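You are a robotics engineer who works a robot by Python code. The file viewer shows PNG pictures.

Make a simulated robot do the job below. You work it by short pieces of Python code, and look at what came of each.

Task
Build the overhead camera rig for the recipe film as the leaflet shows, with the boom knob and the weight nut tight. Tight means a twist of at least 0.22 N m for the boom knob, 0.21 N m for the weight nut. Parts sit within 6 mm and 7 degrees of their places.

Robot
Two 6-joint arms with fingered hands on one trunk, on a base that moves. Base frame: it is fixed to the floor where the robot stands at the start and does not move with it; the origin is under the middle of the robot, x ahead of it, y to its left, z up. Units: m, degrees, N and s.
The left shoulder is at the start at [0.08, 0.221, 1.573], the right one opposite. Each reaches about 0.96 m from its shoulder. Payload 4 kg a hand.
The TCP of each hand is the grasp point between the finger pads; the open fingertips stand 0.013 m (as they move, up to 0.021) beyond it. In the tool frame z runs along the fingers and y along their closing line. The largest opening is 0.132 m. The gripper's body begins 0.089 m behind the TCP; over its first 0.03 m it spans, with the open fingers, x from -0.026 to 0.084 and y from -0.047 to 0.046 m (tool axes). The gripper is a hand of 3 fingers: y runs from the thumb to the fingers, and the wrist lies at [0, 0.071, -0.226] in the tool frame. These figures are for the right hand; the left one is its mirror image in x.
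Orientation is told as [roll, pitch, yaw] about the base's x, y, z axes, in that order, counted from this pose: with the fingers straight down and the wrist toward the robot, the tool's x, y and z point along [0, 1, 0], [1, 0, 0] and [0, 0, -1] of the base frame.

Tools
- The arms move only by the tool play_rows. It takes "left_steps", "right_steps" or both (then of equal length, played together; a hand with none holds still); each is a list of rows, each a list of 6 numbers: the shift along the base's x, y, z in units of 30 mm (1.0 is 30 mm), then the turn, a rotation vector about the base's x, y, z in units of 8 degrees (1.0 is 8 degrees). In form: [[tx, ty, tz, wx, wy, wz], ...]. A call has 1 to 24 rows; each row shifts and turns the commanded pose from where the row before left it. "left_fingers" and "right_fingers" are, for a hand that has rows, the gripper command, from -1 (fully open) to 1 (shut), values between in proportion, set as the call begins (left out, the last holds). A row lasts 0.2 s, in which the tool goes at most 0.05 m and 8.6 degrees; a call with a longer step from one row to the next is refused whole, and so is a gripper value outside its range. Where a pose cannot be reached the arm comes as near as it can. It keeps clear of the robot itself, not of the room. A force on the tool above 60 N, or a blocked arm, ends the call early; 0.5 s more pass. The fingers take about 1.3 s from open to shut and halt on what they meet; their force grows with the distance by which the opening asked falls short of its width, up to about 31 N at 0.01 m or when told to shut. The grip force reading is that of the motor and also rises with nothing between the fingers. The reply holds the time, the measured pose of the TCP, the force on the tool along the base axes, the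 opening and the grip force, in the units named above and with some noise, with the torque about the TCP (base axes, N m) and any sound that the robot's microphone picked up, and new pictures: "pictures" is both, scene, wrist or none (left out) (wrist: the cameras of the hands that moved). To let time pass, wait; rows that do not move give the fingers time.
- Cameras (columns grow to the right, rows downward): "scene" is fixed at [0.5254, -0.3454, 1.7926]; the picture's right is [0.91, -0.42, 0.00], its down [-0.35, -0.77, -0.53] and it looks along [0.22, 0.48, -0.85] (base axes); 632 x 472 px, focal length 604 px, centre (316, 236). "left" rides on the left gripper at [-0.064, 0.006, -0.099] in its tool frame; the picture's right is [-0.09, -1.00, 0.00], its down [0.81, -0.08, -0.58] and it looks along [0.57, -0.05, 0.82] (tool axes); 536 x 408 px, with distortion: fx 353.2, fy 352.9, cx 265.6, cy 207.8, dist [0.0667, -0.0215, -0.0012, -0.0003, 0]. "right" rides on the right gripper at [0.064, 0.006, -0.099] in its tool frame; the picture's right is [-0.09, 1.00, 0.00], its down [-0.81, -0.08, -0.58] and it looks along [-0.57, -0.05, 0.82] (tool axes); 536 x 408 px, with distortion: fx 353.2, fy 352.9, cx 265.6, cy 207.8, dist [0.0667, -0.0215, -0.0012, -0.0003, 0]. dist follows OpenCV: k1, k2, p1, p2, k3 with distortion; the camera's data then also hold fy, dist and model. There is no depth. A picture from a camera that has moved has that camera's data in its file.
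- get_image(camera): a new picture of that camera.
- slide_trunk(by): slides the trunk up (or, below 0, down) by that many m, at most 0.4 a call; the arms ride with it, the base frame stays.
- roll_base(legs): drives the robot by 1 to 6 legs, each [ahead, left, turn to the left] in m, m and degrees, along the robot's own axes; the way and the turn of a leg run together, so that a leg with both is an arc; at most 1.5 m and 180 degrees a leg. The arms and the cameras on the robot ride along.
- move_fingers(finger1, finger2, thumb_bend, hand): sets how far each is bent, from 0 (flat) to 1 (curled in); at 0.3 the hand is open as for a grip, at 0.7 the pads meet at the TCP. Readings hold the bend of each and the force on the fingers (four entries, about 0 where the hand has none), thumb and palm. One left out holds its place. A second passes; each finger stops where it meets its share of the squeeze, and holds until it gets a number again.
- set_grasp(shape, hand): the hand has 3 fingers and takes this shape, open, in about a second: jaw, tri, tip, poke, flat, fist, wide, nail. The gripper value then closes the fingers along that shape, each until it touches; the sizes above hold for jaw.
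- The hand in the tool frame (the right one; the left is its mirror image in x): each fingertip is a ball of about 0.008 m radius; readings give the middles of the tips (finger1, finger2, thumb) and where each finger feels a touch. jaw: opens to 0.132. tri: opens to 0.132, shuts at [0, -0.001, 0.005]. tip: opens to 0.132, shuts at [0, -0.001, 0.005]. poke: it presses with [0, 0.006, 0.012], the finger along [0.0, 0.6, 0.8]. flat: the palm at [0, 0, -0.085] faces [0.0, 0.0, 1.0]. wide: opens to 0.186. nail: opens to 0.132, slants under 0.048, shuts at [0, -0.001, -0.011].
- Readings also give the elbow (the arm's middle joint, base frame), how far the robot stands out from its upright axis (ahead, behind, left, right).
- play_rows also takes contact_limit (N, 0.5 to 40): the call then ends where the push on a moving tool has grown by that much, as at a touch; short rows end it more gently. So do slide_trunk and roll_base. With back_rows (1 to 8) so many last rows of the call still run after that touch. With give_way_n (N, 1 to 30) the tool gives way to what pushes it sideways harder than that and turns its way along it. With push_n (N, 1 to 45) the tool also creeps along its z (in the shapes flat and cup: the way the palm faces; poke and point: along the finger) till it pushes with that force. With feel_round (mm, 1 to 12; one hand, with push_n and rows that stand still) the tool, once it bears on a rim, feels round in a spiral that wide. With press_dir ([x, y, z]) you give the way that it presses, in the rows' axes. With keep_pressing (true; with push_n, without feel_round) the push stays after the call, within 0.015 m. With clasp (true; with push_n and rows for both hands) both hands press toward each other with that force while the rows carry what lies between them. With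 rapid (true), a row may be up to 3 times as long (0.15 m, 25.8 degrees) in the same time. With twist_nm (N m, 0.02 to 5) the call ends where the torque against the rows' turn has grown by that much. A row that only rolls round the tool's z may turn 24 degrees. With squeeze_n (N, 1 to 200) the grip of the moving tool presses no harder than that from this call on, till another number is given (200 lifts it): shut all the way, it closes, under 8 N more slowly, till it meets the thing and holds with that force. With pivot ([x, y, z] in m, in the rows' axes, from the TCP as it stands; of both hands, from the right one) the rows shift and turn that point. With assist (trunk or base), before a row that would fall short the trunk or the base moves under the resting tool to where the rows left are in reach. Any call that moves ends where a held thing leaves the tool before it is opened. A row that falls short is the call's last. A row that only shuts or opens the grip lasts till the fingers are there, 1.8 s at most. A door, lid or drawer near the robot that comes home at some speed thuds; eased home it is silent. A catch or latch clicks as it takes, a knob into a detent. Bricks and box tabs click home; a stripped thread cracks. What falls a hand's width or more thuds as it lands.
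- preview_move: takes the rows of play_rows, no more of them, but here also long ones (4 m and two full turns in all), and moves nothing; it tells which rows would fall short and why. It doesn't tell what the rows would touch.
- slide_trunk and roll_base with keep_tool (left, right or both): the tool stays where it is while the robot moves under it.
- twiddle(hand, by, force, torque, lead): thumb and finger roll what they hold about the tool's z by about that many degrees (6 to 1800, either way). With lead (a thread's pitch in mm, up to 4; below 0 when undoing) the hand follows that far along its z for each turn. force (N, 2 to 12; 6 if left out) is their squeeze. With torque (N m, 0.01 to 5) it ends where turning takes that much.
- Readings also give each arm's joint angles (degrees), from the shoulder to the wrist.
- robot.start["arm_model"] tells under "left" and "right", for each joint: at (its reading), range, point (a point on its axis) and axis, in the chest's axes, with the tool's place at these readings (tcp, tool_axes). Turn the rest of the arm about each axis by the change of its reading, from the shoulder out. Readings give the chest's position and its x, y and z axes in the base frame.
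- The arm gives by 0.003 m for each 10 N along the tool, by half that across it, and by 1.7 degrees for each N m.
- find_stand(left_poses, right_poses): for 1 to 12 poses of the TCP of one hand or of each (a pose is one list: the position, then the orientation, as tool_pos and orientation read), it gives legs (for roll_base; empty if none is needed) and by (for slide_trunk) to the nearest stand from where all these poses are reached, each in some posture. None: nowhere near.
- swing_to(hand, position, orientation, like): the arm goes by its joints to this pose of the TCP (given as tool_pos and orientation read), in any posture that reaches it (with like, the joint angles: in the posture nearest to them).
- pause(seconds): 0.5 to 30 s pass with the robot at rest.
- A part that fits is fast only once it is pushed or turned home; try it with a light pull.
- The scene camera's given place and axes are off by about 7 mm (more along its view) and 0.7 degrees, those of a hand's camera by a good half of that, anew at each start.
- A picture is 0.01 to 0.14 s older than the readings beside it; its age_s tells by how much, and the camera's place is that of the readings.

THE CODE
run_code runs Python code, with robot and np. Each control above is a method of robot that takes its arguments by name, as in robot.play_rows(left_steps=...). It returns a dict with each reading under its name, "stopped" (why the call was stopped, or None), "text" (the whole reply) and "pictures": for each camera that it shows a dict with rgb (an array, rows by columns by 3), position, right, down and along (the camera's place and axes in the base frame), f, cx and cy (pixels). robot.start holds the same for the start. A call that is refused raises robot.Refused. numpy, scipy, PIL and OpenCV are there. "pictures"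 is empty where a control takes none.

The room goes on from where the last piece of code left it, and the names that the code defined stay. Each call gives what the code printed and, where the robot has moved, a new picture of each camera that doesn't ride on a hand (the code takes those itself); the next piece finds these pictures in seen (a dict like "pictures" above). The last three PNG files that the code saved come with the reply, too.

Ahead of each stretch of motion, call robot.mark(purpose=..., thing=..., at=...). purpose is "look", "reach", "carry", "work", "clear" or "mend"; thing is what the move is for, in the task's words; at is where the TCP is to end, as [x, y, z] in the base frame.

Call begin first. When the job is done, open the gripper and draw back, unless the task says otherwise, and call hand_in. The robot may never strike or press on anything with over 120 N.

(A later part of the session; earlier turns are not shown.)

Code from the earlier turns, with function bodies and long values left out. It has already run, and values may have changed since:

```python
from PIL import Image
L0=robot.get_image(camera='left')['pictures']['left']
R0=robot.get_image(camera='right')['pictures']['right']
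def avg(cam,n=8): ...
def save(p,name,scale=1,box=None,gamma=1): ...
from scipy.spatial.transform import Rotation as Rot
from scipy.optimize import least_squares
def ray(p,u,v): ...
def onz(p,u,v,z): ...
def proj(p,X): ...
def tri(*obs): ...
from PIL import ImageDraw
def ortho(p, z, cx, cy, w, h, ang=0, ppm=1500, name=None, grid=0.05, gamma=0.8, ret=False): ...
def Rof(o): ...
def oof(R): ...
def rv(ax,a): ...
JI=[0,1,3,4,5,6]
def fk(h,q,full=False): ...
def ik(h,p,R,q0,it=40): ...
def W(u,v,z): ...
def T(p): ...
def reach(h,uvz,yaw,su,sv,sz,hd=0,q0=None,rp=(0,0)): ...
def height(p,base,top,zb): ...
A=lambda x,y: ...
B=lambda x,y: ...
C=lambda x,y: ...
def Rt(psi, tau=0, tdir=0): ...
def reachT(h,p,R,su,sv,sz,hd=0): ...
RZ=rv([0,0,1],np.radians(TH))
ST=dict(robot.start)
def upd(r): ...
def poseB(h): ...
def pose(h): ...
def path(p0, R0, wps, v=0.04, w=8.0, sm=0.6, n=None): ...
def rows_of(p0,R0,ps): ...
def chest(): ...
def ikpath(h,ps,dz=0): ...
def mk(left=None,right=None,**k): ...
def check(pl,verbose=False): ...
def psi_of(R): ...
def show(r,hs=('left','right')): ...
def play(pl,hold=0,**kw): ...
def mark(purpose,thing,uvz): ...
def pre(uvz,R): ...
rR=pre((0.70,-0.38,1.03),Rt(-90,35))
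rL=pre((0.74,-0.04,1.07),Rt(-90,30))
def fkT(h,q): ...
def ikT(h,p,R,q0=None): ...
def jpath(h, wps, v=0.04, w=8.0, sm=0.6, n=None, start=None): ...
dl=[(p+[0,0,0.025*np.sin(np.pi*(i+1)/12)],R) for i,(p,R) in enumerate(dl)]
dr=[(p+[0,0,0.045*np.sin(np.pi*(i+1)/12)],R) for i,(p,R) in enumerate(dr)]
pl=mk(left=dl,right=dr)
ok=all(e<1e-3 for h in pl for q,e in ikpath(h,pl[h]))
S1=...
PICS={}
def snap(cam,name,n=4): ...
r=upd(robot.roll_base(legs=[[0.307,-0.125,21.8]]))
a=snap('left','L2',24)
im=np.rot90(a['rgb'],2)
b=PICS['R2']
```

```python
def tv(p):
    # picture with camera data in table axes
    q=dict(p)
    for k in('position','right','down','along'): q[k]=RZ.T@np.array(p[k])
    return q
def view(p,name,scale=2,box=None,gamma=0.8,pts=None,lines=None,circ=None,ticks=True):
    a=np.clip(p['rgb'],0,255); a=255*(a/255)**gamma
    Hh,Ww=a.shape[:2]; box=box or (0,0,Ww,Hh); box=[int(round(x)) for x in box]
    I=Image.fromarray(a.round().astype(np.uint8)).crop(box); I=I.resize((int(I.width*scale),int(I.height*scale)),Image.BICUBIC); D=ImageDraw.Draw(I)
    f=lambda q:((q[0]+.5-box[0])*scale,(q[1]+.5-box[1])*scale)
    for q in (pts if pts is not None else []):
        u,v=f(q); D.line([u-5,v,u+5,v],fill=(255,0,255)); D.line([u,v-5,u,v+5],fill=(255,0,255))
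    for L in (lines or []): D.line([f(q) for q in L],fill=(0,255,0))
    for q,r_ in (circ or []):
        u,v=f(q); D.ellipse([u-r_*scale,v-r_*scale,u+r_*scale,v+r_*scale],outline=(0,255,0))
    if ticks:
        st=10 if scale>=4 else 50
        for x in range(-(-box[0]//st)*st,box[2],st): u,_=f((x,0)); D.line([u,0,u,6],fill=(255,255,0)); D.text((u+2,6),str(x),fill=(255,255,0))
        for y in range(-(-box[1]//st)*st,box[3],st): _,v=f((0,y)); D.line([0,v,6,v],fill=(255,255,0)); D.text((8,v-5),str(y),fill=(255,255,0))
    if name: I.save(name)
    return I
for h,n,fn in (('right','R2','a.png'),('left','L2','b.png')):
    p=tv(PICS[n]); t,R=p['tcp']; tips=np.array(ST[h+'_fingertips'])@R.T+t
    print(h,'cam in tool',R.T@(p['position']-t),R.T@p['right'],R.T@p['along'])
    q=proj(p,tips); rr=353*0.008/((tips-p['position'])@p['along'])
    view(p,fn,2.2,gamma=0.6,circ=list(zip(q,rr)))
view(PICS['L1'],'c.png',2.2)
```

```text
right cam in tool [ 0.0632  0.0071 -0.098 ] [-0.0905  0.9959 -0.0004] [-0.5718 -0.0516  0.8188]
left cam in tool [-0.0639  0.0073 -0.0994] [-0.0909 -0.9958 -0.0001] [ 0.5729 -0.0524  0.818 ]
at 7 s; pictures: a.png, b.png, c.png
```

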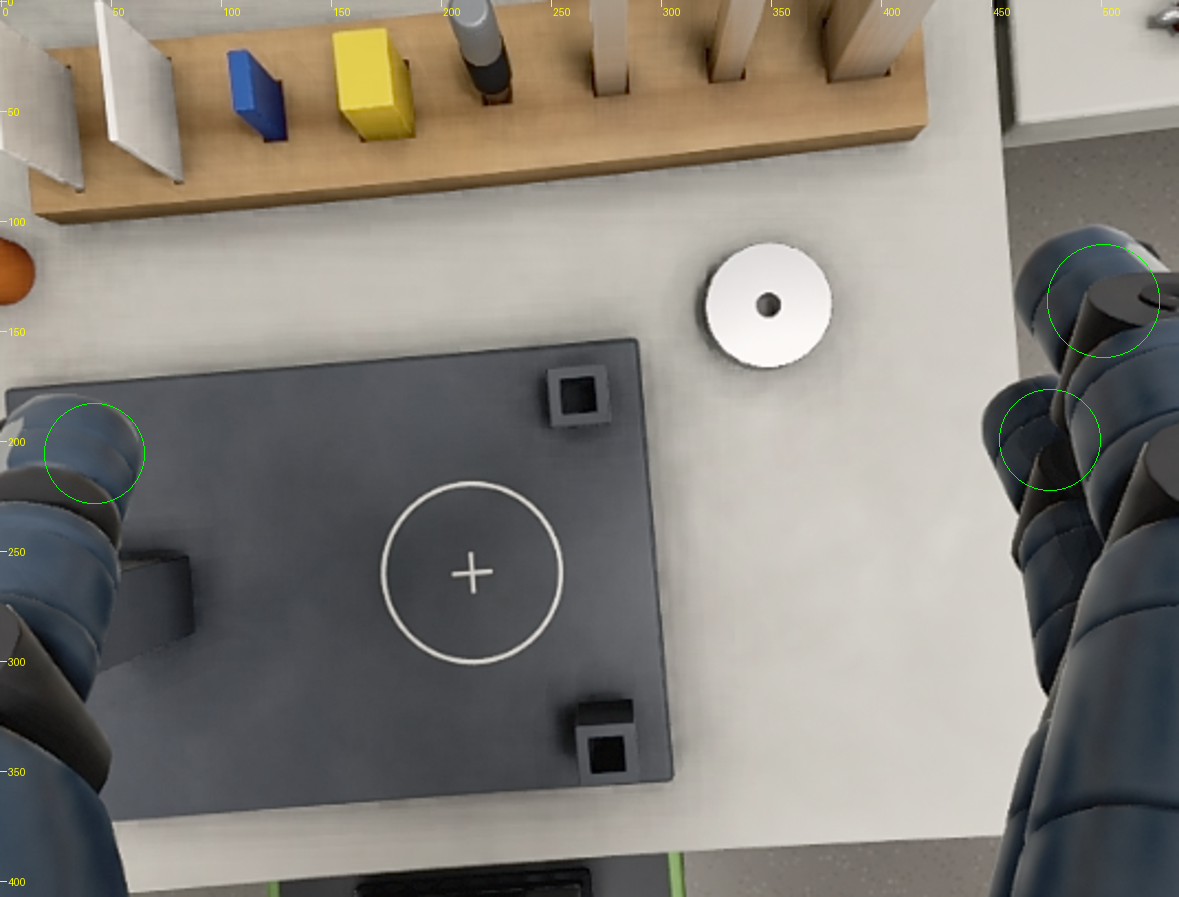

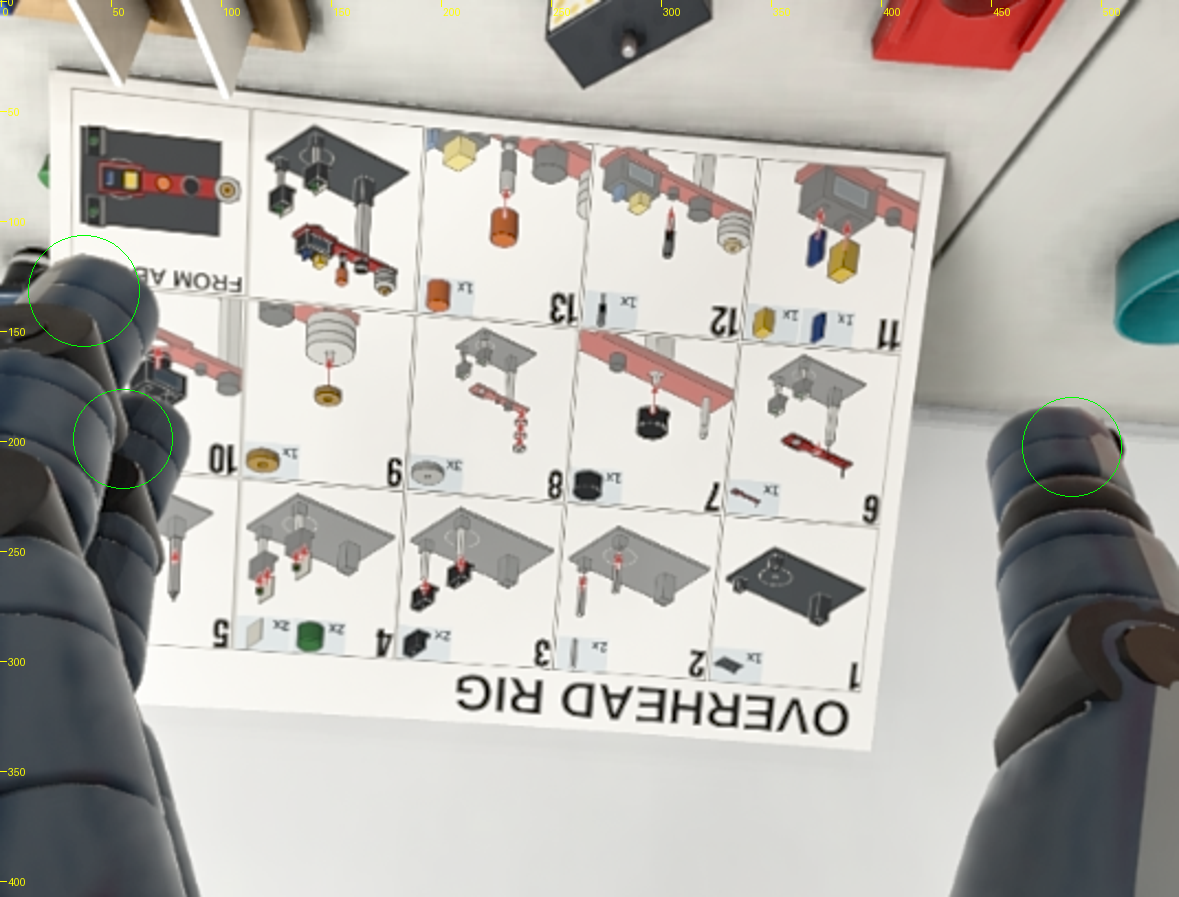

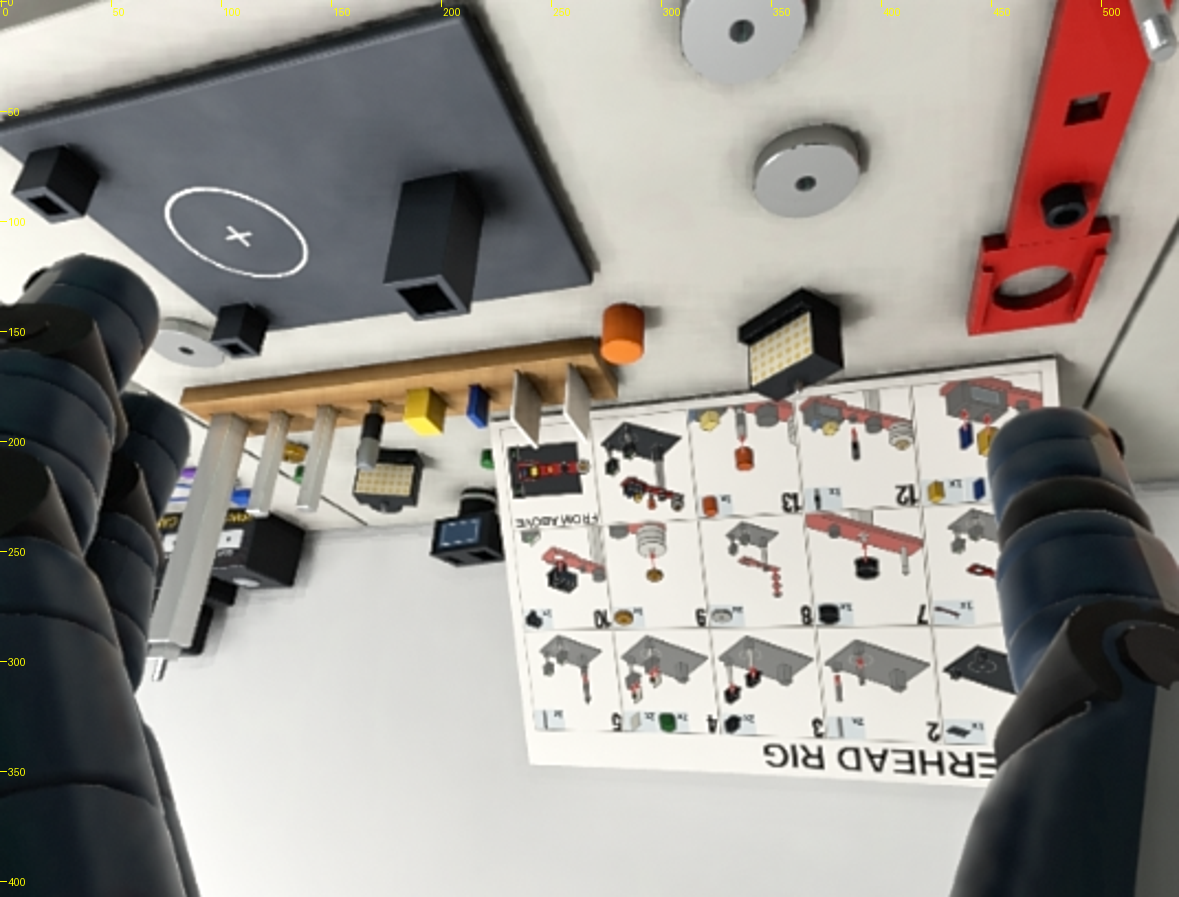

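```python
def camR(p): 
    M=np.array([p['right'],p['down'],p['along']],float).T; u,_,vt=np.linalg.svd(M); return u@vt
MOUNT={}
for h in('left','right'):
    sg=1 if h=='right' else -1
    Rs=[];ps=[]
    for n,p in PICS.items():
        if p['cam']==h:
            q=tv(p);t,R=p['tcp'];Rs.append(R.T@camR(q));ps.append(R.T@(q['position']-t))
    p=L0 if h=='left' else R0; t=np.array(robot.start[h+'_tool_pos']);R=Rof(robot.start[h+'_orientation'])
    Rs.append(R.T@camR(p));ps.append(R.T@(p['position']-t)); print(h,np.array(ps))
    MOUNT[h]=(np.array([sg*0.064,0.006,-0.099]),Rot.from_matrix(np.array(Rs)).mean().as_matrix())
L0['cam']='left'; PICS['L0']=L0
CAL={c:np.zeros(6) for c in('scene','left','right')}; DP={}
def cal(n,CALx=None,DPx=None):
    p=PICS[n]; q=tv(p); d=(CALx or CAL)[p['cam']]+(DP if DPx is None else DPx).get(n,0)
    Rc=camR(q); q['position']=q['position']+Rc@d[:3]; Rc=Rc@Rot.from_rotvec(d[3:]).as_matrix()
    q['right'],q['down'],q['along']=Rc.T; return q
OBS={}
def ob(n,d,scale=1,org=(0,0)):
    for k,(x,y) in d.items(): OBS.setdefault(k,{})[n]=(org[0]+x/scale-.5,org[1]+y/scale-.5)
ob('S1',dict(pFL=(431,84),pNL=(73,413),pFR=(986,546),X=(645,583),sC=(360,255),sF=(897,516),sN=(628,807),wR=(1130,631)),5,(220,245))
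ob('S1',dict(w1=(513,514),w2=(367,702),cap=(940,511),pinL=(790,257),bh=(286,356)),5,(135,135))
ob('S1',dict(pA=(665,592),pB=(786,680),mic=(540,552),bat=(419,513),stud=(1042,597),card=(319,442)),5,(330,170))
ob('R2',dict(X=(472,572),pFR=(637,339),pNR=(673,779),pFL=(6,389),sF=(577.5,395),sN=(607,754),wR=(768.5,304),bat=(363,61),card=(240,72)),2.2)
ob('L1',dict(X=(238,236),sC=(427,297),sN=(48,207),sF=(237,348),w1=(805,183),w2=(741,31),cap=(622,348),wR=(186,351),pFL=(592,284),bh=(1086,108),pA=(308,508),pB=(259,512),stud=(158,678),mic=(366,464)),2.2)
ob('L2',dict(pinL=(628,49)),2.2)
# leaflet corners
ob('L2',dict(lBL=(946,155),lBR=(51,70),lTL=(871,750)),2.2); ob('L1',dict(lBL=(1057,357),lTR=(530,763)),2.2)
ob('S1',dict(lBL=(39,543),lTR=(1011,436),lBR=(683,1005)),4,(255,0))
PT={}
def bundle(verbose=True,sig=0.4):
    ks=[k for k,v in OBS.items() if len(v)>=2]; ns=sorted({n for k in ks for n in OBS[k] if PICS[n]['cam']!='scene'})
    cams={n:cal(n) for k in ks for n in OBS[k]}
    X0=np.array([tri(*[(cams[n],*uv) for n,uv in OBS[k].items()])[0] for k in ks])
    cs=['scene','left','right']; by={}
    for i,k in enumerate(ks):
        for n,uv in OBS[k].items(): by.setdefault(n,[]).append((i,uv))
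    def un(x): return {c:x[6*i:6*i+6] for i,c in enumerate(cs)},{n:x[18+6*i:24+6*i] for i,n in enumerate(ns)},x[18+6*len(ns):].reshape(-1,3)
    def res(x):
        Cc,D,X=un(x); r=[]
        for n,l in by.items(): r.append(((proj(cal(n,Cc,D),X[[i for i,_ in l]])-np.array([uv for _,uv in l]))/sig).ravel())
        r.append(Cc['scene']/np.r_[.005,.005,.008,[.008]*3])
        for h in('left','right'): r.append(Cc[h]/np.r_[[.0025]*3,[.005]*3])
        for n in ns: r.append(D[n]/np.r_[[.0004]*3,[.0012]*3])
        return np.concatenate(r)
    x0=np.r_[np.concatenate([CAL[c] for c in cs]),np.concatenate([DP.get(n,np.zeros(6)) for n in ns]),X0.ravel()]
    s=least_squares(res,x0,x_scale=0.001,loss='soft_l1',f_scale=2)
    Cc,D,X=un(s.x); CAL.update(Cc); DP.update(D); sd=np.sqrt(np.diag(np.linalg.inv(s.jac.T@s.jac)))
    for i,c in enumerate(cs): print(c,(Cc[c]*1000).round(1),'+-',(sd[6*i:6*i+6]*1000).round(1))
    for i,k in enumerate(ks):
        PT[k]=X[i]; e={n:round(float(np.linalg.norm(proj(cal(n),X[i])[0]-uv)),1) for n,uv in OBS[k].items()}
        if verbose is True or (verbose and k in verbose) or max(e.values())>1.2: print(k,X[i],e)
bundle()
```

```text
left [[-0.0654  0.0049 -0.0984]
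 [-0.0639  0.0073 -0.0994]
 [-0.0643  0.0055 -0.099 ]]
right [[ 0.0641  0.0072 -0.0993]
 [ 0.0632  0.0071 -0.098 ]
 [ 0.0628  0.0059 -0.0987]]
scene [-0.5  2.9  3.6 -0.3  2.4 -3.1] +- [3.6 3.5 3.8 3.5 3.5 3.4]
left [ 0.9  3.6 -1.7 -6.3 -6.1 -1.4] +- [1.8 2.5 1.9 4.6 3.5 3.4]
right [ 0.5 -3.1  3.  -1.8  0.7  5.2] +- [2.1 2.3 2.4 4.5 4.1 3.5]
pFL [ 0.7409 -0.1322  0.8356] {'S1': 0.2, 'R2': 0.3, 'L1': 0.6}
pFR [ 0.7408 -0.3881  0.8359] {'S1': 0.2, 'R2': 0.1}
X [ 0.653  -0.315   0.8368] {'S1': 0.2, 'R2': 0.0, 'L1': 0.1}
sC [ 0.6529 -0.1863  0.8997] {'S1': 0.1, 'L1': 0.1}
sF [ 0.7185 -0.3642  0.8629] {'S1': 0.3, 'R2': 0.2, 'L1': 0.5}
sN [ 0.5878 -0.365   0.864 ] {'S1': 0.1, 'R2': 0.1, 'L1': 0.1}
wR [ 0.7499 -0.4404  0.8358] {'S1': 0.3, 'R2': 0.2, 'L1': 0.3}
w1 [ 0.6899 -0.0053  0.8364] {'S1': 0.2, 'L1': 0.1}
w2 [ 0.6004 -0.0256  0.8359] {'S1': 0.1, 'L1': 0.1}
cap [ 0.7928 -0.1257  0.8503] {'S1': 0.6, 'L1': 0.4}
pinL [ 0.8234 -0.0198  0.8805] {'S1': 0.3, 'L2': 0.1}
bh [0.6788 0.1111 0.8353] {'S1': 0.2, 'L1': 0.1}
pA [ 0.8426 -0.3845  0.9254] {'S1': 0.0, 'L1': 0.0}
pB [ 0.8443 -0.4304  0.9247] {'S1': 0.2, 'L1': 0.2}
mic [ 0.8437 -0.3408  0.8925] {'S1': 0.5, 'L1': 0.4}
bat [ 0.8593 -0.2876  0.835 ] {'S1': 0.4, 'R2': 0.2}
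stud [ 0.8423 -0.4795  1.0501] {'S1': 0.0, 'L1': 0.0}
card [ 0.8457 -0.2496  0.8604] {'S1': 1.3, 'R2': 0.3}
lBL [0.9034 0.1446 0.8281] {'L2': 0.2, 'L1': 0.4, 'S1': 0.2}
lBR [ 0.9111 -0.2746  0.8298] {'L2': 0.1, 'S1': 0.2}
lTR [ 1.0582 -0.2725  1.088 ] {'L1': 0.1, 'S1': 0.1}
at 7 s; pictures: none, as the robot has not moved
```

```python
for k in('bat','card'): OBS.pop(k)
def g(w): return float(np.clip(1-2*w/0.132,-1,1))
CMD={}
def go(left=None,right=None,v=0.04,w=8.0,sm=0.6,hold=0,dry=False,**kw):
    pl=mk(left=left,right=right,v=v,w=w,sm=sm)
    for h,ps in pl.items():
        o=ikpath(h,ps); E=np.array([e for q,e in o])
        if E.max()>2e-3 or dry:
            Q=np.array([q for q,e in o]); print(h,len(ps),'rows IK worst %.1f mm'%(E.max()*1000),np.where(E>1e-3)[0].tolist(),Q.min(0).round(),Q.max(0).round(),Q[-1].round())
            if not dry: raise RuntimeError('path falls short')
    if dry: return pl
    r=play(pl,hold=hold,**kw)
    for h,ps in pl.items(): CMD[h]=ps[-1]
    return r
RP=Rt(-90,45)
gA=np.array([0.8428,-0.3848,0.908])-0.005*RP[:,2]
pre=gA-0.055*RP[:,2]
mark('reach','first lamp post',gA)
r=go(right=[(pre,RP)],right_fingers=g(0.032))
print(pre,ST['right_fingertips'])
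p=snap('right','R3'); view(p,'a.png',2.2,pts=proj(cal('R3'),[PT['pA'],PT['pB'],PT['mic'],PT['wR'],PT['sF']]))
print(tv(p)['position']-RP@MOUNT['right'][0])
```

```text
t=8.5 right uvz [ 0.8026 -0.3852  0.9476] psi -89.6 z [ 0.705  0.001 -0.71 ] F [-0.3 -0.6  0. ] M [-0.02 -0.01  0.02] w 0.0365 gf 6.4 ff [0.0, 0.0, 0.0, 0.1, 0.0, 0.1] q [ 12 -12  94  57 -62  40]
  > right joints allow a turn about the tool's z of: [70.0, -260.0]
[ 0.8004 -0.3848  0.9504] [[0.0121, 0.026, 0.0053], [-0.0128, 0.0263, 0.0046], [0.0003, -0.0268, 0.0044]]
[ 0.8018 -0.3852  0.9469]
at 9 s; pictures: scene, a.png
```

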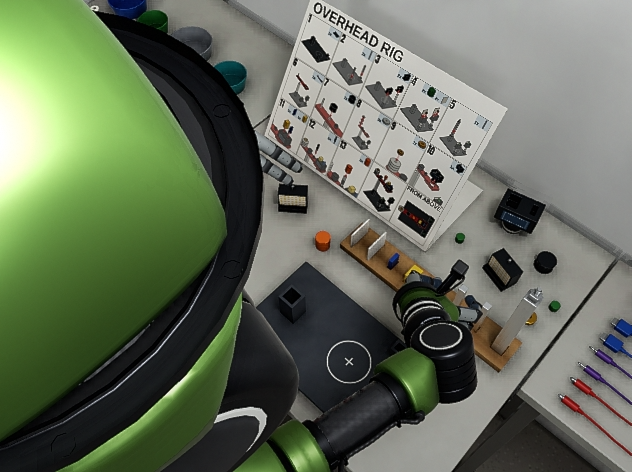

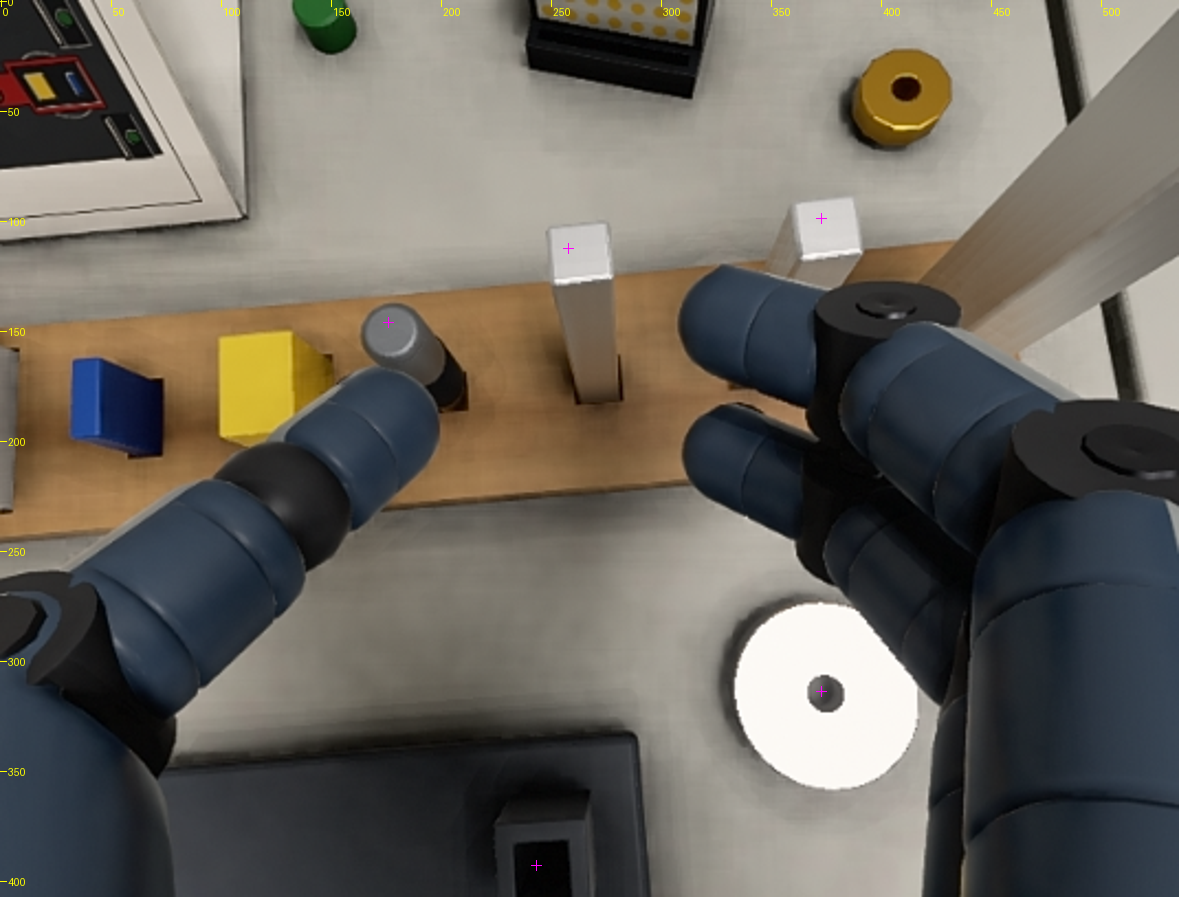

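```python
def toolcam(h):
    t,R=MOUNT[h]; d=CAL[h]; p=dict(PICS['R2' if h=='right' else 'L2'])
    p['position']=t+R@d[:3]; Rc=R@Rot.from_rotvec(d[3:]).as_matrix(); p['right'],p['down'],p['along']=Rc.T; return p
def onx(p,u,v,x):
    o,d=ray(p,u,v); return o+d*(x-o[0])/d[0]
tc=toolcam('right')
for n,(u,v,x) in dict(f1tip=(735,320,0.012),f2tip=(733,455,-0.012),f1dip=(885,305,0.022),f1pip=(1135,450,0.023),ttip=(385,425,0),tdip=(280,500,0),tpip=(0,625,0.011)).items(): print(n,onx(tc,u/2.2-.5,v/2.2-.5,x))
tips=np.array(ST['right_fingertips']); q=proj(tc,tips); rr=353*0.008/((tips-tc['position'])@tc['along'])
view(PICS['R3'],'a.png',4,(120,90,420,270),circ=list(zip(q,rr)))
save(snap('scene','S3'),'b.png',6,(380,250,530,410),0.6)
Z=[]
for i in range(5):
    r=upd(robot.pause(seconds=0.5)); p,R=pose('right'); c=tv(robot.get_image(camera='right')['pictures']['right'])
    Rr=camR(c)@MOUNT['right'][1].T
    print(p,ST['right_orientation'],c['position']-Rr@MOUNT['right'][0],oof(RZ@Rr),fkT('right',np.array(ST['right_joint angles'])[JI])[0])
```

```text
f1tip [0.012  0.0246 0.0134]
f2tip [-0.012   0.0245  0.0121]
f1dip [ 0.022   0.0391 -0.0069]
f1pip [ 0.023   0.0486 -0.0405]
ttip [ 0.     -0.0317  0.0114]
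tdip [ 0.     -0.043  -0.0067]
tpip [ 0.011  -0.057  -0.0389]
[ 0.8027 -0.3846  0.9469] [44.8, -0.3, -67.6] [ 0.8025 -0.385   0.9472] [ 44.7289  -0.1799 -67.5926] [ 0.8001 -0.386   0.9497]
[ 0.8028 -0.3845  0.9469] [44.7, -0.3, -67.6] [ 0.8027 -0.3849  0.9471] [ 44.7078  -0.1778 -67.5982] [ 0.7997 -0.386   0.9489]
[ 0.8026 -0.3846  0.947 ] [44.8, -0.2, -67.7] [ 0.8024 -0.385   0.9473] [ 44.7188  -0.18   -67.6016] [ 0.8001 -0.3861  0.9497]
[ 0.8027 -0.3846  0.947 ] [44.8, -0.2, -67.7] [ 0.8025 -0.3849  0.9473] [ 44.7317  -0.18   -67.601 ] [ 0.8    -0.386   0.9497]
[ 0.8028 -0.3845  0.9469] [44.7, -0.2, -67.7] [ 0.8026 -0.385   0.9472] [ 44.7186  -0.1804 -67.5989] [ 0.8001 -0.3861  0.9497]
at 11 s; pictures: scene, a.png, b.png
```

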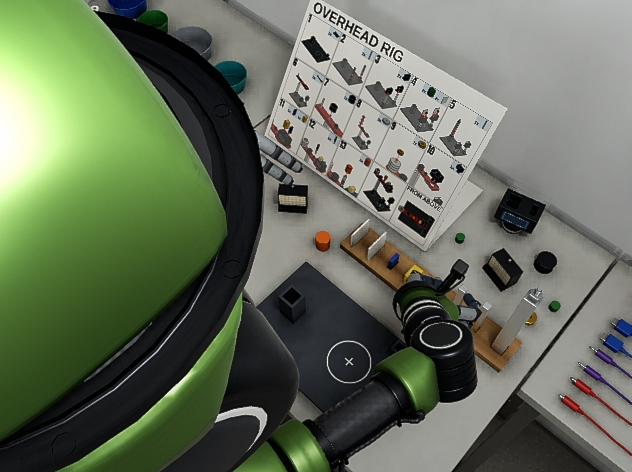

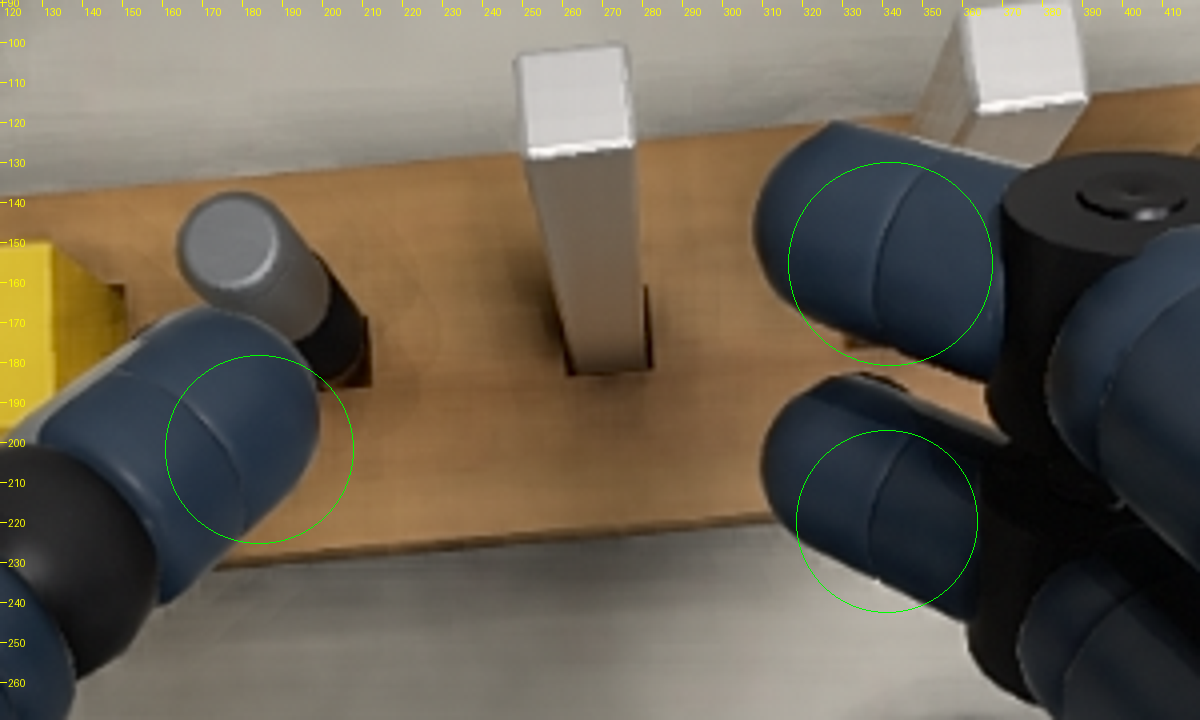

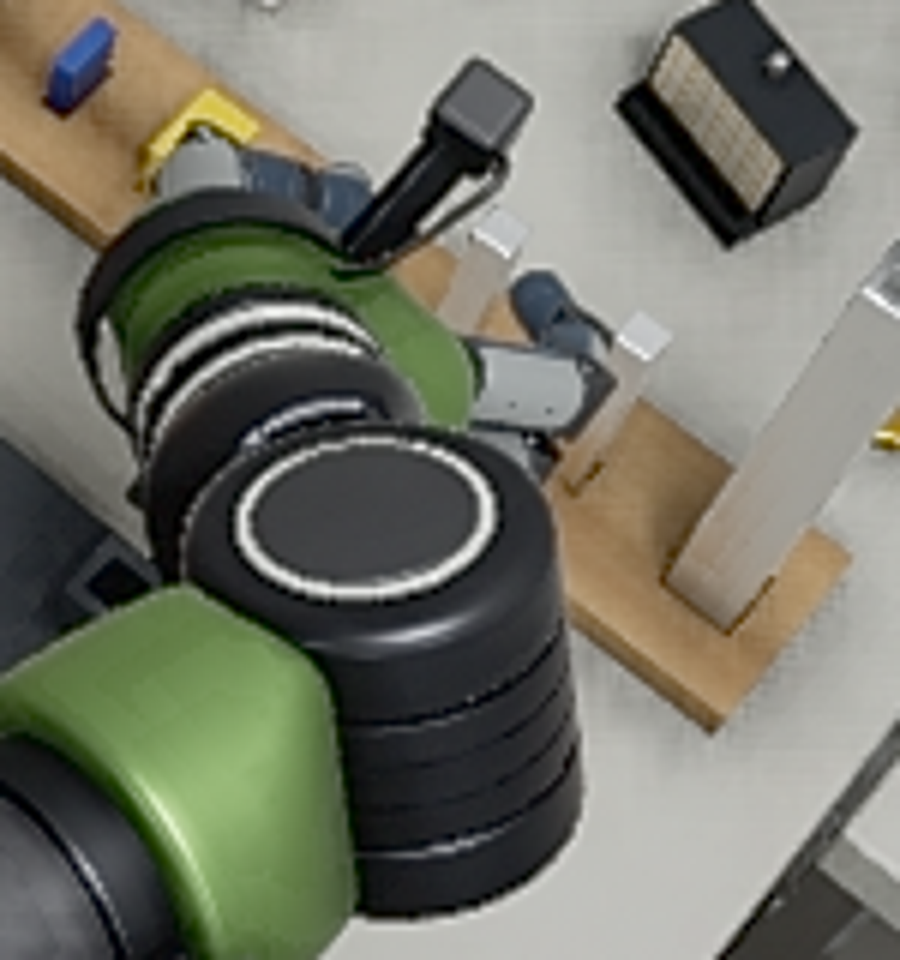

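```python
p=snap('right','R3'); q=tv(p); t,R=p['tcp']; MOUNT['right']=(R.T@(q['position']-t),R.T@camR(q)); print(MOUNT['right'])
TIPOBS={'right':[(np.array(ST['right_fingertips']),np.array([(334,148),(333,206),(174.5,191)],float))],'left':[]}
ob('R3',dict(pA=(580,252),pB=(827,229),mic=(389,332),wR=(826,693),pFR=(636,732),nut=(906,88),lBR=(243,219)),2.2)
def toolcam(h,Cc=None):
    t,R=MOUNT[h]; d=(Cc or CAL)[h]; p=dict(PICS['R2' if h=='right' else 'L2'])
    p['position']=t+R@d[:3]; Rc=R@Rot.from_rotvec(d[3:]).as_matrix(); p['right'],p['down'],p['along']=Rc.T; return p
import inspect
def bundle(verbose=True,sig=0.4):
    ks=[k for k,v in OBS.items() if len(v)>=2]; ns=sorted({n for k in ks for n in OBS[k] if PICS[n]['cam']!='scene'})
    cams={n:cal(n) for k in ks for n in OBS[k]}
    X0=np.array([tri(*[(cams[n],*uv) for n,uv in OBS[k].items()])[0] for k in ks])
    cs=['scene','left','right']; by={}
    for i,k in enumerate(ks):
        for n,uv in OBS[k].items(): by.setdefault(n,[]).append((i,uv))
    def un(x): return {c:x[6*i:6*i+6] for i,c in enumerate(cs)},{n:x[18+6*i:24+6*i] for i,n in enumerate(ns)},x[18+6*len(ns):].reshape(-1,3)
    def res(x):
        Cc,D,X=un(x); r=[]
        for n,l in by.items(): r.append(((proj(cal(n,Cc,D),X[[i for i,_ in l]])-np.array([uv for _,uv in l]))/sig).ravel())
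        r.append(Cc['scene']/np.r_[.005,.005,.008,[.008]*3])
        for h in('left','right'):
            r.append(Cc[h]/np.r_[[.0025]*3,[.005]*3])
            for P3,uv in TIPOBS[h]: r.append(((proj(toolcam(h,Cc),P3)-uv)/2.5).ravel())
        for n in ns: r.append(D[n]/np.r_[[.0003]*3,[.001]*3]/(3 if n in('L1','L2','R2') else 1))
        return np.concatenate(r)
    x0=np.r_[np.concatenate([CAL[c] for c in cs]),np.concatenate([DP.get(n,np.zeros(6)) for n in ns]),X0.ravel()]
    s=least_squares(res,x0,x_scale=0.001,loss='soft_l1',f_scale=2)
    Cc,D,X=un(s.x); CAL.update(Cc); DP.update(D); sd=np.sqrt(np.diag(np.linalg.inv(s.jac.T@s.jac)))
    for i,c in enumerate(cs): print(c,(Cc[c]*1000).round(1),'+-',(sd[6*i:6*i+6]*1000).round(1))
    for i,k in enumerate(ks):
        PT[k]=X[i]; e={n:round(float(np.linalg.norm(proj(cal(n),X[i])[0]-uv)),1) for n,uv in OBS[k].items()}
        if verbose is True or (verbose and k in verbose) or max(e.values())>1.2: print(k,X[i],e)
bundle(['pA','pB','sF','sN','X','wR','stud','mic'])
for nm,pp in dict(A=(0.843,-0.385,0.91),B=(0.843,-0.43,0.91),Bup=(0.843,-0.43,0.96),F=(0.719,-0.364,0.96),F0=(0.719,-0.364,0.92),N=(0.588,-0.365,0.96),N0=(0.588,-0.365,0.92)).items():
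    for tau in (45,55):
        q,e=ikT('right',pp,Rt(180,tau,-90),[-20,0,90,60,-70,140]); print(nm,tau,q.round(),round(e*1000,1))
```

```text
(array([ 0.0641,  0.0065, -0.0993]), array([[-0.0913, -0.8151, -0.572 ],
       [ 0.9958, -0.0742, -0.0532],
       [ 0.001 , -0.5745,  0.8185]]))
scene [ 5.9  1.6  1.9 -6.3 -4.8 -1.2] +- [3.8 3.3 3.4 3.3 3.6 3.1]
left [ 0.3 -0.5 -3.  -1.8 -5.4 -0.9] +- [1.8 2.  2.  3.7 3.7 3.5]
right [2.1 0.5 5.8 3.1 2.9 5.8] +- [0.8 0.7 2.2 4.2 3.9 3.4]
X [ 0.6503 -0.3168  0.8313] {'S1': 0.1, 'R2': 0.1, 'L1': 0.1}
sF [ 0.7162 -0.3662  0.8574] {'S1': 0.4, 'R2': 0.1, 'L1': 0.4}
sN [ 0.5848 -0.367   0.859 ] {'S1': 0.1, 'R2': 0.0, 'L1': 0.1}
wR [ 0.7482 -0.4432  0.8298] {'S1': 0.2, 'R2': 0.2, 'L1': 0.4, 'R3': 0.1}
pA [ 0.8419 -0.3874  0.9196] {'S1': 0.8, 'L1': 0.0, 'R3': 0.1}
pB [ 0.842  -0.4328  0.9195] {'S1': 0.0, 'L1': 0.5, 'R3': 0.1}
mic [ 0.841  -0.3414  0.888 ] {'S1': 0.6, 'L1': 0.8, 'R3': 0.3}
stud [ 0.8415 -0.4821  1.0453] {'S1': 0.1, 'L1': 0.1}
A 45 [-24.  23.  43. -65. -57. 172.] 229.0
A 55 [-28.  27.  32. -74. -60. 172.] 326.8
B 45 [-18.  17.  52. -64. -53. 172.] 199.6
B 55 [-24.  34.  14. -83. -56. 172.] 296.6
Bup 45 [-17.  12.  69. -57. -58. 172.] 141.8
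Bup 55 [-21.  16.  57. -69. -61. 172.] 175.9
F 45 [-34.  -1.  84. -58. -73. 172.] 175.2
F 55 [-37.   3.  74. -66. -77. 172.] 187.7
F0 45 [-34.   2.  74. -60. -70. 172.] 207.6
F0 55 [-38.   8.  60. -68. -74. 172.] 228.4
N 45 [-50. -14.  97. -57. -86. 172.] 218.1
N 55 [-53. -10.  87. -63. -91. 172.] 217.5
N0 45 [-50. -11.  87. -58. -83. 172.] 245.9
N0 55 [-53.  -6.  75. -63. -88. 172.] 249.8
at 11 s; pictures: none, as the robot has not moved
```

```python
def ikall(h,p,R,dz=0):
    c,Rc=chest(); c=c+[0,0,dz]; pc=Rc.T@(RZ@np.array(p)-c); Rr=Rc.T@RZ@R; out=[]
    sg=-1 if h=='right' else 1
    w=pc+Rr@[0,0.071,-0.226]; d=np.degrees(np.arctan2(w[1]-sg*0.221,w[0]-0.075))
    for fr in(-50,50):
        for wr in(-130,-45,45,130):
            q,e=ik(h,pc,Rr,[sg*d,10,80,fr,-70,wr],50)
            if e<1e-3 and not any(np.abs(q-o).max()<3 for o in out): out.append(q)
    return [o.round().astype(int).tolist() for o in out]
Bp=(0.842,-0.433,0.905)
for h,o in [('right',(180,45,-90)),('right',(180,30,-90)),('right',(0,0)),('right',(0,15,0)),('right',(0,15,-90)),('right',(0,45,-90)),('right',(0,30,-90)),('left',(180,0)),('left',(180,45,-90)),('left',(0,45,-90)),('left',(0,30,-90))]:
    for dz in(0,-0.06): print(h,o,dz,'B',ikall(h,Bp,Rt(*o),dz),'F',ikall(h,(0.716,-0.366,0.96),Rt(*o),dz),'N',ikall(h,(0.585,-0.366,0.96),Rt(*o),dz))
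```

```text
right (180, 45, -90) 0 B [[-16, 13, 56, -64, -52, -146]] F [[-33, -4, 88, -58, -73, -150]] N [[-50, -19, 101, -57, -86, -140]]
right (180, 45, -90) -0.06 B [[-16, 9, 73, -56, -58, -159]] F [[-33, -6, 99, -55, -78, -159]] N [[-50, -21, 112, -57, -92, -148]]
right (180, 30, -90) 0 B [[-10, 9, 69, -43, -47, -159]] F [[-26, -9, 98, -44, -66, -154]] N [[-42, -25, 111, -48, -75, -140]]
right (180, 30, -90) -0.06 B [[-10, 6, 82, -37, -55, -168]] F [[-26, -9, 108, -41, -73, -162]] N [[-42, -26, 122, -46, -82, -147]]
right (0, 0) 0 B [[4, 36, 31, -3, -108, -4]] F [] N []
right (0, 0) -0.06 B [] F [] N []
right (0, 15, 0) 0 B [[5, 20, 61, -2, -106, -4]] F [] N []
right (0, 15, 0) -0.06 B [] F [] N []
right (0, 15, -90) 0 B [[-2, 38, 26, -10, -106, 9]] F [] N []
right (0, 15, -90) -0.06 B [] F [] N []
right (0, 45, -90) 0 B [] F [] N []
right (0, 45, -90) -0.06 B [] F [] N []
right (0, 30, -90) 0 B [] F [] N []
right (0, 30, -90) -0.06 B [] F [] N []
left (180, 0) 0 B [] F [[-55, 20, 69, -35, -67, -117]] N [[-69, 9, 83, -38, -78, -108]]
left (180, 0) -0.06 B [] F [[-55, 19, 79, -33, -75, -123]] N [[-69, 9, 93, -37, -86, -114]]
left (180, 45, -90) 0 B [] F [[-41, 2, 81, -1, -26, -121]] N [[-58, -12, 94, -30, -30, -87], [-58, -12, 94, 150, 30, 93]]
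left (180, 45, -90) -0.06 B [[-38, 27, 46, 8, -16, -132]] F [[-41, 0, 93, -1, -36, -121]] N [[-58, -13, 106, -23, -39, -94]]
left (0, 45, -90) 0 B [] F [[-31, 22, 53, 53, -98, 10]] N [[-40, 3, 80, 56, -94, 21]]
left (0, 45, -90) -0.06 B [] F [[-31, 19, 68, 55, -105, 20]] N [[-40, 1, 91, 57, -100, 30]]
left (0, 30, -90) 0 B [] F [[-35, 25, 55, 44, -101, 24]] N [[-45, 7, 81, 47, -99, 37]]
left (0, 30, -90) -0.06 B [] F [[-35, 23, 69, 46, -109, 32]] N [[-45, 6, 92, 49, -106, 44]]
at 11 s; pictures: none, as the robot has not moved
```

```python
ZT=0.824
def handpts(h,w):
    s=1 if h=='right' else -1; P=[]
    f=lambda a:np.interp(w,[0,0.036,0.132],a)
    tip=np.array([w/2+0.008,0.005]); dip=np.array([f([0.028,0.042,0.074]),f([-0.009,-0.013,-0.019])]); pip=np.array([f([0.045,0.053,0.066]),f([-0.040,-0.045,-0.052])]); mcp=np.array([0.028,-0.09])
    for x,sy in((0.012,1),(-0.012,1),(0,-1)):
        for (a,ra),(b,rb) in(((tip,0.0085),(dip,0.0105)),((dip,0.0105),(pip,0.013)),((pip,0.013),(mcp,0.014))):
            for t in np.linspace(0,1,5): c=a+(b-a)*t; P.append((x,sy*c[0],c[1],ra+(rb-ra)*t,0))
    for y in(-0.022,0,0.022):
        for z in(-0.11,): P.append((0,y,z,0.028,1))
    P+=[(0,0.005,-0.14,0.046,1),(0,0.025,-0.17,0.043,1),(0,0.05,-0.2,0.043,1),(0,0.071,-0.226,0.062,2),(s*0.068,0.006,-0.106,0.017,3),(s*0.052,0.006,-0.125,0.012,3)]
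    return np.array(P)
OB={}
def box(n,c,hs,z0,z1,yaw=0): OB[n]=(np.array([c[0],c[1],(z0+z1)/2]),np.array([hs[0],hs[1],(z1-z0)/2]),rv([0,0,1],np.radians(yaw)))
box('table',(0.84,-0.1),(0.315,1.0),0.7,ZT); box('plate',(0.651,-0.262),(0.089,0.128),ZT,0.832)
box('sC',(0.651,-0.188),(0.017,0.017),ZT,0.895); box('sF',(0.716,-0.366),(0.0115,0.0115),ZT,0.859); box('sN',(0.585,-0.367),(0.0115,0.0115),ZT,0.859)
box('rack',(0.842,-0.329),(0.033,0.177),ZT,0.836); box('col',(0.8415,-0.482),(0.011,0.011),ZT,1.022); box('stud',(0.8415,-0.482),(0.006,0.006),ZT,1.046)
box('pA',(0.842,-0.3874),(0.006,0.006),ZT,0.92); box('pB',(0.842,-0.4328),(0.006,0.006),ZT,0.92); box('mic',(0.842,-0.3414),(0.006,0.006),ZT,0.889)
box('bat',(0.842,-0.297),(0.015,0.01),ZT,0.862); box('card',(0.842,-0.254),(0.012,0.003),ZT,0.857); box('d2',(0.842,-0.212),(0.025,0.002),ZT,0.868); box('d1',(0.842,-0.169),(0.025,0.002),ZT,0.868)
box('lampR',(0.959,-0.405),(0.014,0.026),ZT,0.866,-14); box('lampL',(0.821,-0.022),(0.014,0.026),ZT,0.866,40)
box('cam',(1.077,-0.349),(0.024,0.038),ZT,0.90,12); box('knob',(1.03,-0.448),(0.018,0.018),ZT,0.85); box('nut',(0.925,-0.49),(0.013,0.013),ZT,0.84)
box('g1',(0.972,-0.306),(0.008,0.008),ZT,0.84); box('g2',(0.972,-0.507),(0.008,0.008),ZT,0.84); box('cap',(0.79,-0.128),(0.014,0.014),ZT,0.85)
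box('boom',(0.72,0.11),(0.13,0.033),ZT,0.84); box('bpin',(0.61,0.112),(0.005,0.005),ZT,0.88); box('bhold',(0.73,0.11),(0.01,0.01),ZT,0.85)
a=np.array([0.907,0,0.824]); b=np.array([1.056,0,1.084]); d=(b-a)/np.linalg.norm(b-a)
OB['leaflet']=((a+b)/2+[0,-0.067,0],np.array([0.152,0.212,0.004]),np.array([d,[0,1,0],np.cross(d,[0,1,0])]).T)
box('wall',(1.2,0),(0.03,2),0,2)
def bodypts(h,p,R,q,w,dz=0):
    H_=handpts(h,w); X=H_[:,:3]@R.T+p; r=H_[:,3]; k=H_[:,4]
    c,Rc=chest(); _,_,P,A_=fk(h,q,True); P=(P@Rc.T+c+[0,0,dz])@RZ
    ex=[(P[2]+(P[4]-P[2])*t,0.05,4) for t in np.linspace(0,0.85,8)]+[(P[1]+(P[2]-P[1])*t,0.062,5) for t in np.linspace(0.3,1,5)]
    return np.r_[X,[e[0] for e in ex]],np.r_[r,[e[1] for e in ex]],np.r_[k,[e[2] for e in ex]]
def clearance(h,ps,w,skip=(),thr=0.015,dz=0,other=True,held=None):
    o=ikpath(h,ps,dz); best={}
    oh='left' if h=='right' else 'right'
    Xo,ro,ko=bodypts(oh,pose(oh)[0]+[0,0,dz],pose(oh)[1],np.array(ST[oh+'_joint angles'])[JI],ST[oh+'_grip_width'],dz)
    for i,((p,R),(q,e)) in enumerate(zip(ps,o)):
        X,r,k=bodypts(h,p,R,q,w,dz)
        if held is not None: X=np.r_[X,held[:,:3]@R.T+p]; r=np.r_[r,held[:,3]]; k=np.r_[k,[6]*len(held)]
        for n,(c,hs,Rb) in OB.items():
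            if n in skip: continue
            d=np.abs((X-c)@Rb)-hs; dist=np.linalg.norm(np.maximum(d,0),axis=1)+np.minimum(d.max(1),0)-r; j=dist.argmin()
            if dist[j]<best.get(n,(9,))[0]: best[n]=(dist[j],i,['finger','palm','wrist','cam','forearm','upper','held'][int(k[j])])
        if other:
            d=(np.linalg.norm(X[:,None]-Xo[None],axis=2)-r[:,None]-ro[None]).min()
            if d<best.get('OTHER',(9,))[0]+0: best['OTHER']=(d,i,'')
    Q=np.array([q for q,e in o]); E=np.array([e for q,e in o])
    print(h,len(ps),'rows; short:',np.where(E>1e-3)[0].tolist(),'qmin',Q.min(0).round().astype(int),'qmax',Q.max(0).round().astype(int),'| near:',{n:(round(float(b[0])*1000),b[1],b[2]) for n,b in best.items() if b[0]<(thr if n!='OTHER' else 0.06)})
def jp(h,wps,start=None):
    # joint-space path through poses (p,R[,seed]) ; keeps the model's offset to the true tool
    p0,R0=pose(h) if start is None else start[:2]
    q,e=ikT(h,p0,R0,np.array(ST[h+'_joint angles'])[JI] if start is None else start[2]); dense=[]
    for wp in wps:
        q1,e=ikT(h,wp[0],wp[1],wp[2] if len(wp)>2 else None); assert e<1e-3,(h,wp[0],q1,e)
        for s in np.linspace(0,1,13)[1:]: dense.append(fkT(h,q+(q1-q)*s))
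        q=q1
    return dense
RP=Rt(180,45,-90)
gA=np.array([0.842,-0.3874,0.903])-0.005*RP[:,2]; pre=gA-0.05*RP[:,2]
d=jp('right',[(pre,RP,[-20,10,70,-60,-55,-150])])
print(np.array([p for p,R in d]).T); print([round(psi_of(R)) for p,R in d], [round(R[2,2],2) for p,R in d])
pl=mk(right=d); clearance('right',pl['right'],0.036,thr=0.04)
```

```text
[[ 0.8243  0.842   0.8528  0.8551  0.8489  0.8364  0.8214  0.8084  0.802   0.8052  0.8191  0.842 ]
 [-0.3784 -0.3612 -0.3358 -0.3073 -0.2818 -0.2648 -0.2601 -0.2685 -0.2878 -0.3125 -0.3353 -0.3485]
 [ 0.944   0.9425  0.9383  0.9291  0.9146  0.8964  0.8784  0.8653  0.8621  0.8727  0.8994  0.9419]]
[-76, -60, -37, 0, 44, 75, 96, 114, 130, 148, 165, -180] [np.float64(-0.61), np.float64(-0.52), np.float64(-0.46), np.float64(-0.47), np.float64(-0.53), np.float64(-0.64), np.float64(-0.78), np.float64(-0.91), np.float64(-0.99), np.float64(-0.99), np.float64(-0.89), np.float64(-0.71)]
right 38 rows; short: [] qmin [ -26  -12   59  -60  -63 -147] qmax [ 11  16  92  56 -62  39] | near: {'table': (20, 25, 'finger'), 'plate': (38, 27, 'finger'), 'rack': (8, 25, 'finger'), 'pA': (16, 4, 'finger'), 'pB': (22, 2, 'finger'), 'mic': (-9, 32, 'finger'), 'bat': (-6, 21, 'finger'), 'card': (15, 21, 'finger'), 'd2': (19, 23, 'finger'), 'OTHER': (16, 37, '')}
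at 11 s; pictures: none, as the robot has not moved
```

```python
wr=[((0.775,-0.36,0.965),Rt(-45,42,0)),((0.765,-0.34,0.97),Rt(0,38,0)),((0.765,-0.325,0.975),Rt(45,32,-5)),((0.775,-0.32,0.975),Rt(90,25,-25)),((0.805,-0.33,0.965),Rt(135,30,-65)),(pre,RP)]
hovL=np.array([0.815,-0.02,0.935])
wl=[((0.76,-0.02,1.02),Rt(-45,28,0)),((0.79,-0.015,0.97),Rt(0,18,0)),(hovL,Rt(40,0))]
pl=mk(left=wl,right=wr,w=8.3)
clearance('right',pl['right'],0.036,thr=0.03,other=False); clearance('left',pl['left'],0.08,thr=0.03,other=False)
def both(pl,w=(0.06,0.04)):
    o={h:ikpath(h,pl[h]) for h in pl}; m=[]
    for i in range(len(pl['left'])):
        X,r,_=bodypts('left',*pl['left'][i],o['left'][i][0],w[0]); Y,s,_=bodypts('right',*pl['right'][i],o['right'][i][0],w[1])
        m.append((np.linalg.norm(X[:,None]-Y[None],axis=2)-r[:,None]-s[None]).min())
    print('arm-arm mm',round(min(m)*1000),'at',int(np.argmin(m)))
both(pl)
for h in pl:
    Q=np.array([q for q,e in ikpath(h,pl[h])]); print(h,'max joint step',np.abs(np.diff(Q,axis=0)).max(0).round(1))
```

```text
right 37 rows; short: [] qmin [ -30  -12   59  -69 -105 -147] qmax [ 12  16 104  55 -63  40] | near: {}
left 37 rows; short: [14, 15, 16, 17, 18, 19, 20, 21, 22, 23, 24, 25, 26, 27, 28, 29, 30, 31] qmin [ -29  -10   59  -49 -115  -62] qmax [  -2   23  118   28 -101   46] | near: {}
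arm-arm mm 72 at 36
left max joint step [1.  1.3 2.7 2.8 1.4 3.6]
right max joint step [2.4 1.7 3.1 5.4 3.9 7.6]
at 11 s; pictures: none, as the robot has not moved
```

```python
wl=jp('left',[(hovL,Rt(40,0))])
print(np.array([p for p,R in wl]).T)
wl=[(p+[0,0,0.02*np.sin(np.pi*(i+1)/12)],R) for i,(p,R) in enumerate(wl)]
pl=mk(left=wl,right=wr,w=8.3)
clearance('right',pl['right'],0.036,thr=0.03,other=False); clearance('left',pl['left'],0.08,thr=0.04,other=False); both(pl)
for h in pl: 
    rr=np.array(rows_of(*pose(h),pl[h])); print(np.linalg.norm(rr[:,3:],axis=1).max()*8)
```

```text
[[ 0.754   0.7692  0.7834  0.7961  0.807   0.8157  0.8218  0.8253  0.826   0.8243  0.8204  0.815 ]
 [-0.0432 -0.0502 -0.0542 -0.0552 -0.0537 -0.0502 -0.0453 -0.0396 -0.0337 -0.0282 -0.0236 -0.02  ]
 [ 1.0494  1.03    1.0123  0.9962  0.9816  0.9683  0.9566  0.9467  0.9391  0.9342  0.9327  0.935 ]]
right 37 rows; short: [] qmin [ -30  -12   59  -69 -105 -147] qmax [ 12  16 104  55 -63  40] | near: {}
left 37 rows; short: [] qmin [ -29  -10   59  -49 -112  -61] qmax [  -2   23  117   28 -101   46] | near: {}
arm-arm mm 72 at 36
4.027256321417846
8.195733124791216
at 11 s; pictures: none, as the robot has not moved
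```

```python
def settle(): return upd(robot.pause(seconds=0.5))
def play(pl,hold=0,mid=None,quiet=False,**kw):
    rows={h:rows_of(*pose(h),ps)+[[0]*6]*hold for h,ps in pl.items()}
    n=len(next(iter(rows.values()))); nc=int(np.ceil(n/24)); b=np.linspace(0,n,nc+1).round().astype(int)
    for i in range(nc):
        r=upd(robot.play_rows(**{h+'_steps':x[b[i]:b[i+1]] for h,x in rows.items()},**kw))
        if r.get('stopped'): break
        if mid and i<nc-1: mid()
    if not quiet: show(r,tuple(pl))
    return r
def mid(): settle(); snap('right','R4'); snap('left','L4')
mark('reach','first lamp post',gA)
r=play(pl,hold=1,mid=mid,left_fingers=g(0.075))
settle(); print(pose('right')[0],pre,pose('left')[0])
snap('right','R5'); snap('left','L5')
ks=['pA','pB','mic','wR','sF','sN','X','nut','pFR','stud']
view(PICS['R4'],'a.png',2.2,pts=proj(cal('R4'),[PT[k] for k in ks if k in PT])); view(PICS['R5'],'b.png',2.2,pts=proj(cal('R5'),[PT[k] for k in ks if k in PT]))
view(PICS['L5'],'c.png',2.2,pts=proj(cal('L5'),[PT[k] for k in ['pinL','w1','bh','lBL']]))
```

```text
t=20.7 left uvz [ 0.8124 -0.0186  0.9352] psi 39.7 z [-0.002  0.    -1.   ] F [-0.  -0.3  0.6] M [ 0.03 -0.03  0.01] w 0.076 gf 0.1 ff [0.0, 0.0, 0.0, 0.1, 0.0, 0.1] q [  -2   21   62   28 -113   46]
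t=20.7 right uvz [ 0.8434 -0.3503  0.9414] psi 179.7 z [-0.002 -0.708 -0.706] F [-0.3 -0.1  0.2] M [0. 0. 0.] w 0.0326 gf 0.0 ff [0.1, 0.0, 0.0, 0.1, 0.0, 0.0] q [ -26   15   61  -60  -64 -147]
  > left joints allow a turn about the tool's z of: [0.0, -120.0]
  > right joints allow a turn about the tool's z of: [50.0, -10.0]
[ 0.8434 -0.3502  0.9413] [ 0.842  -0.3485  0.9419] [ 0.8124 -0.0185  0.9351]
at 21 s; pictures: scene, a.png, b.png, c.png
```

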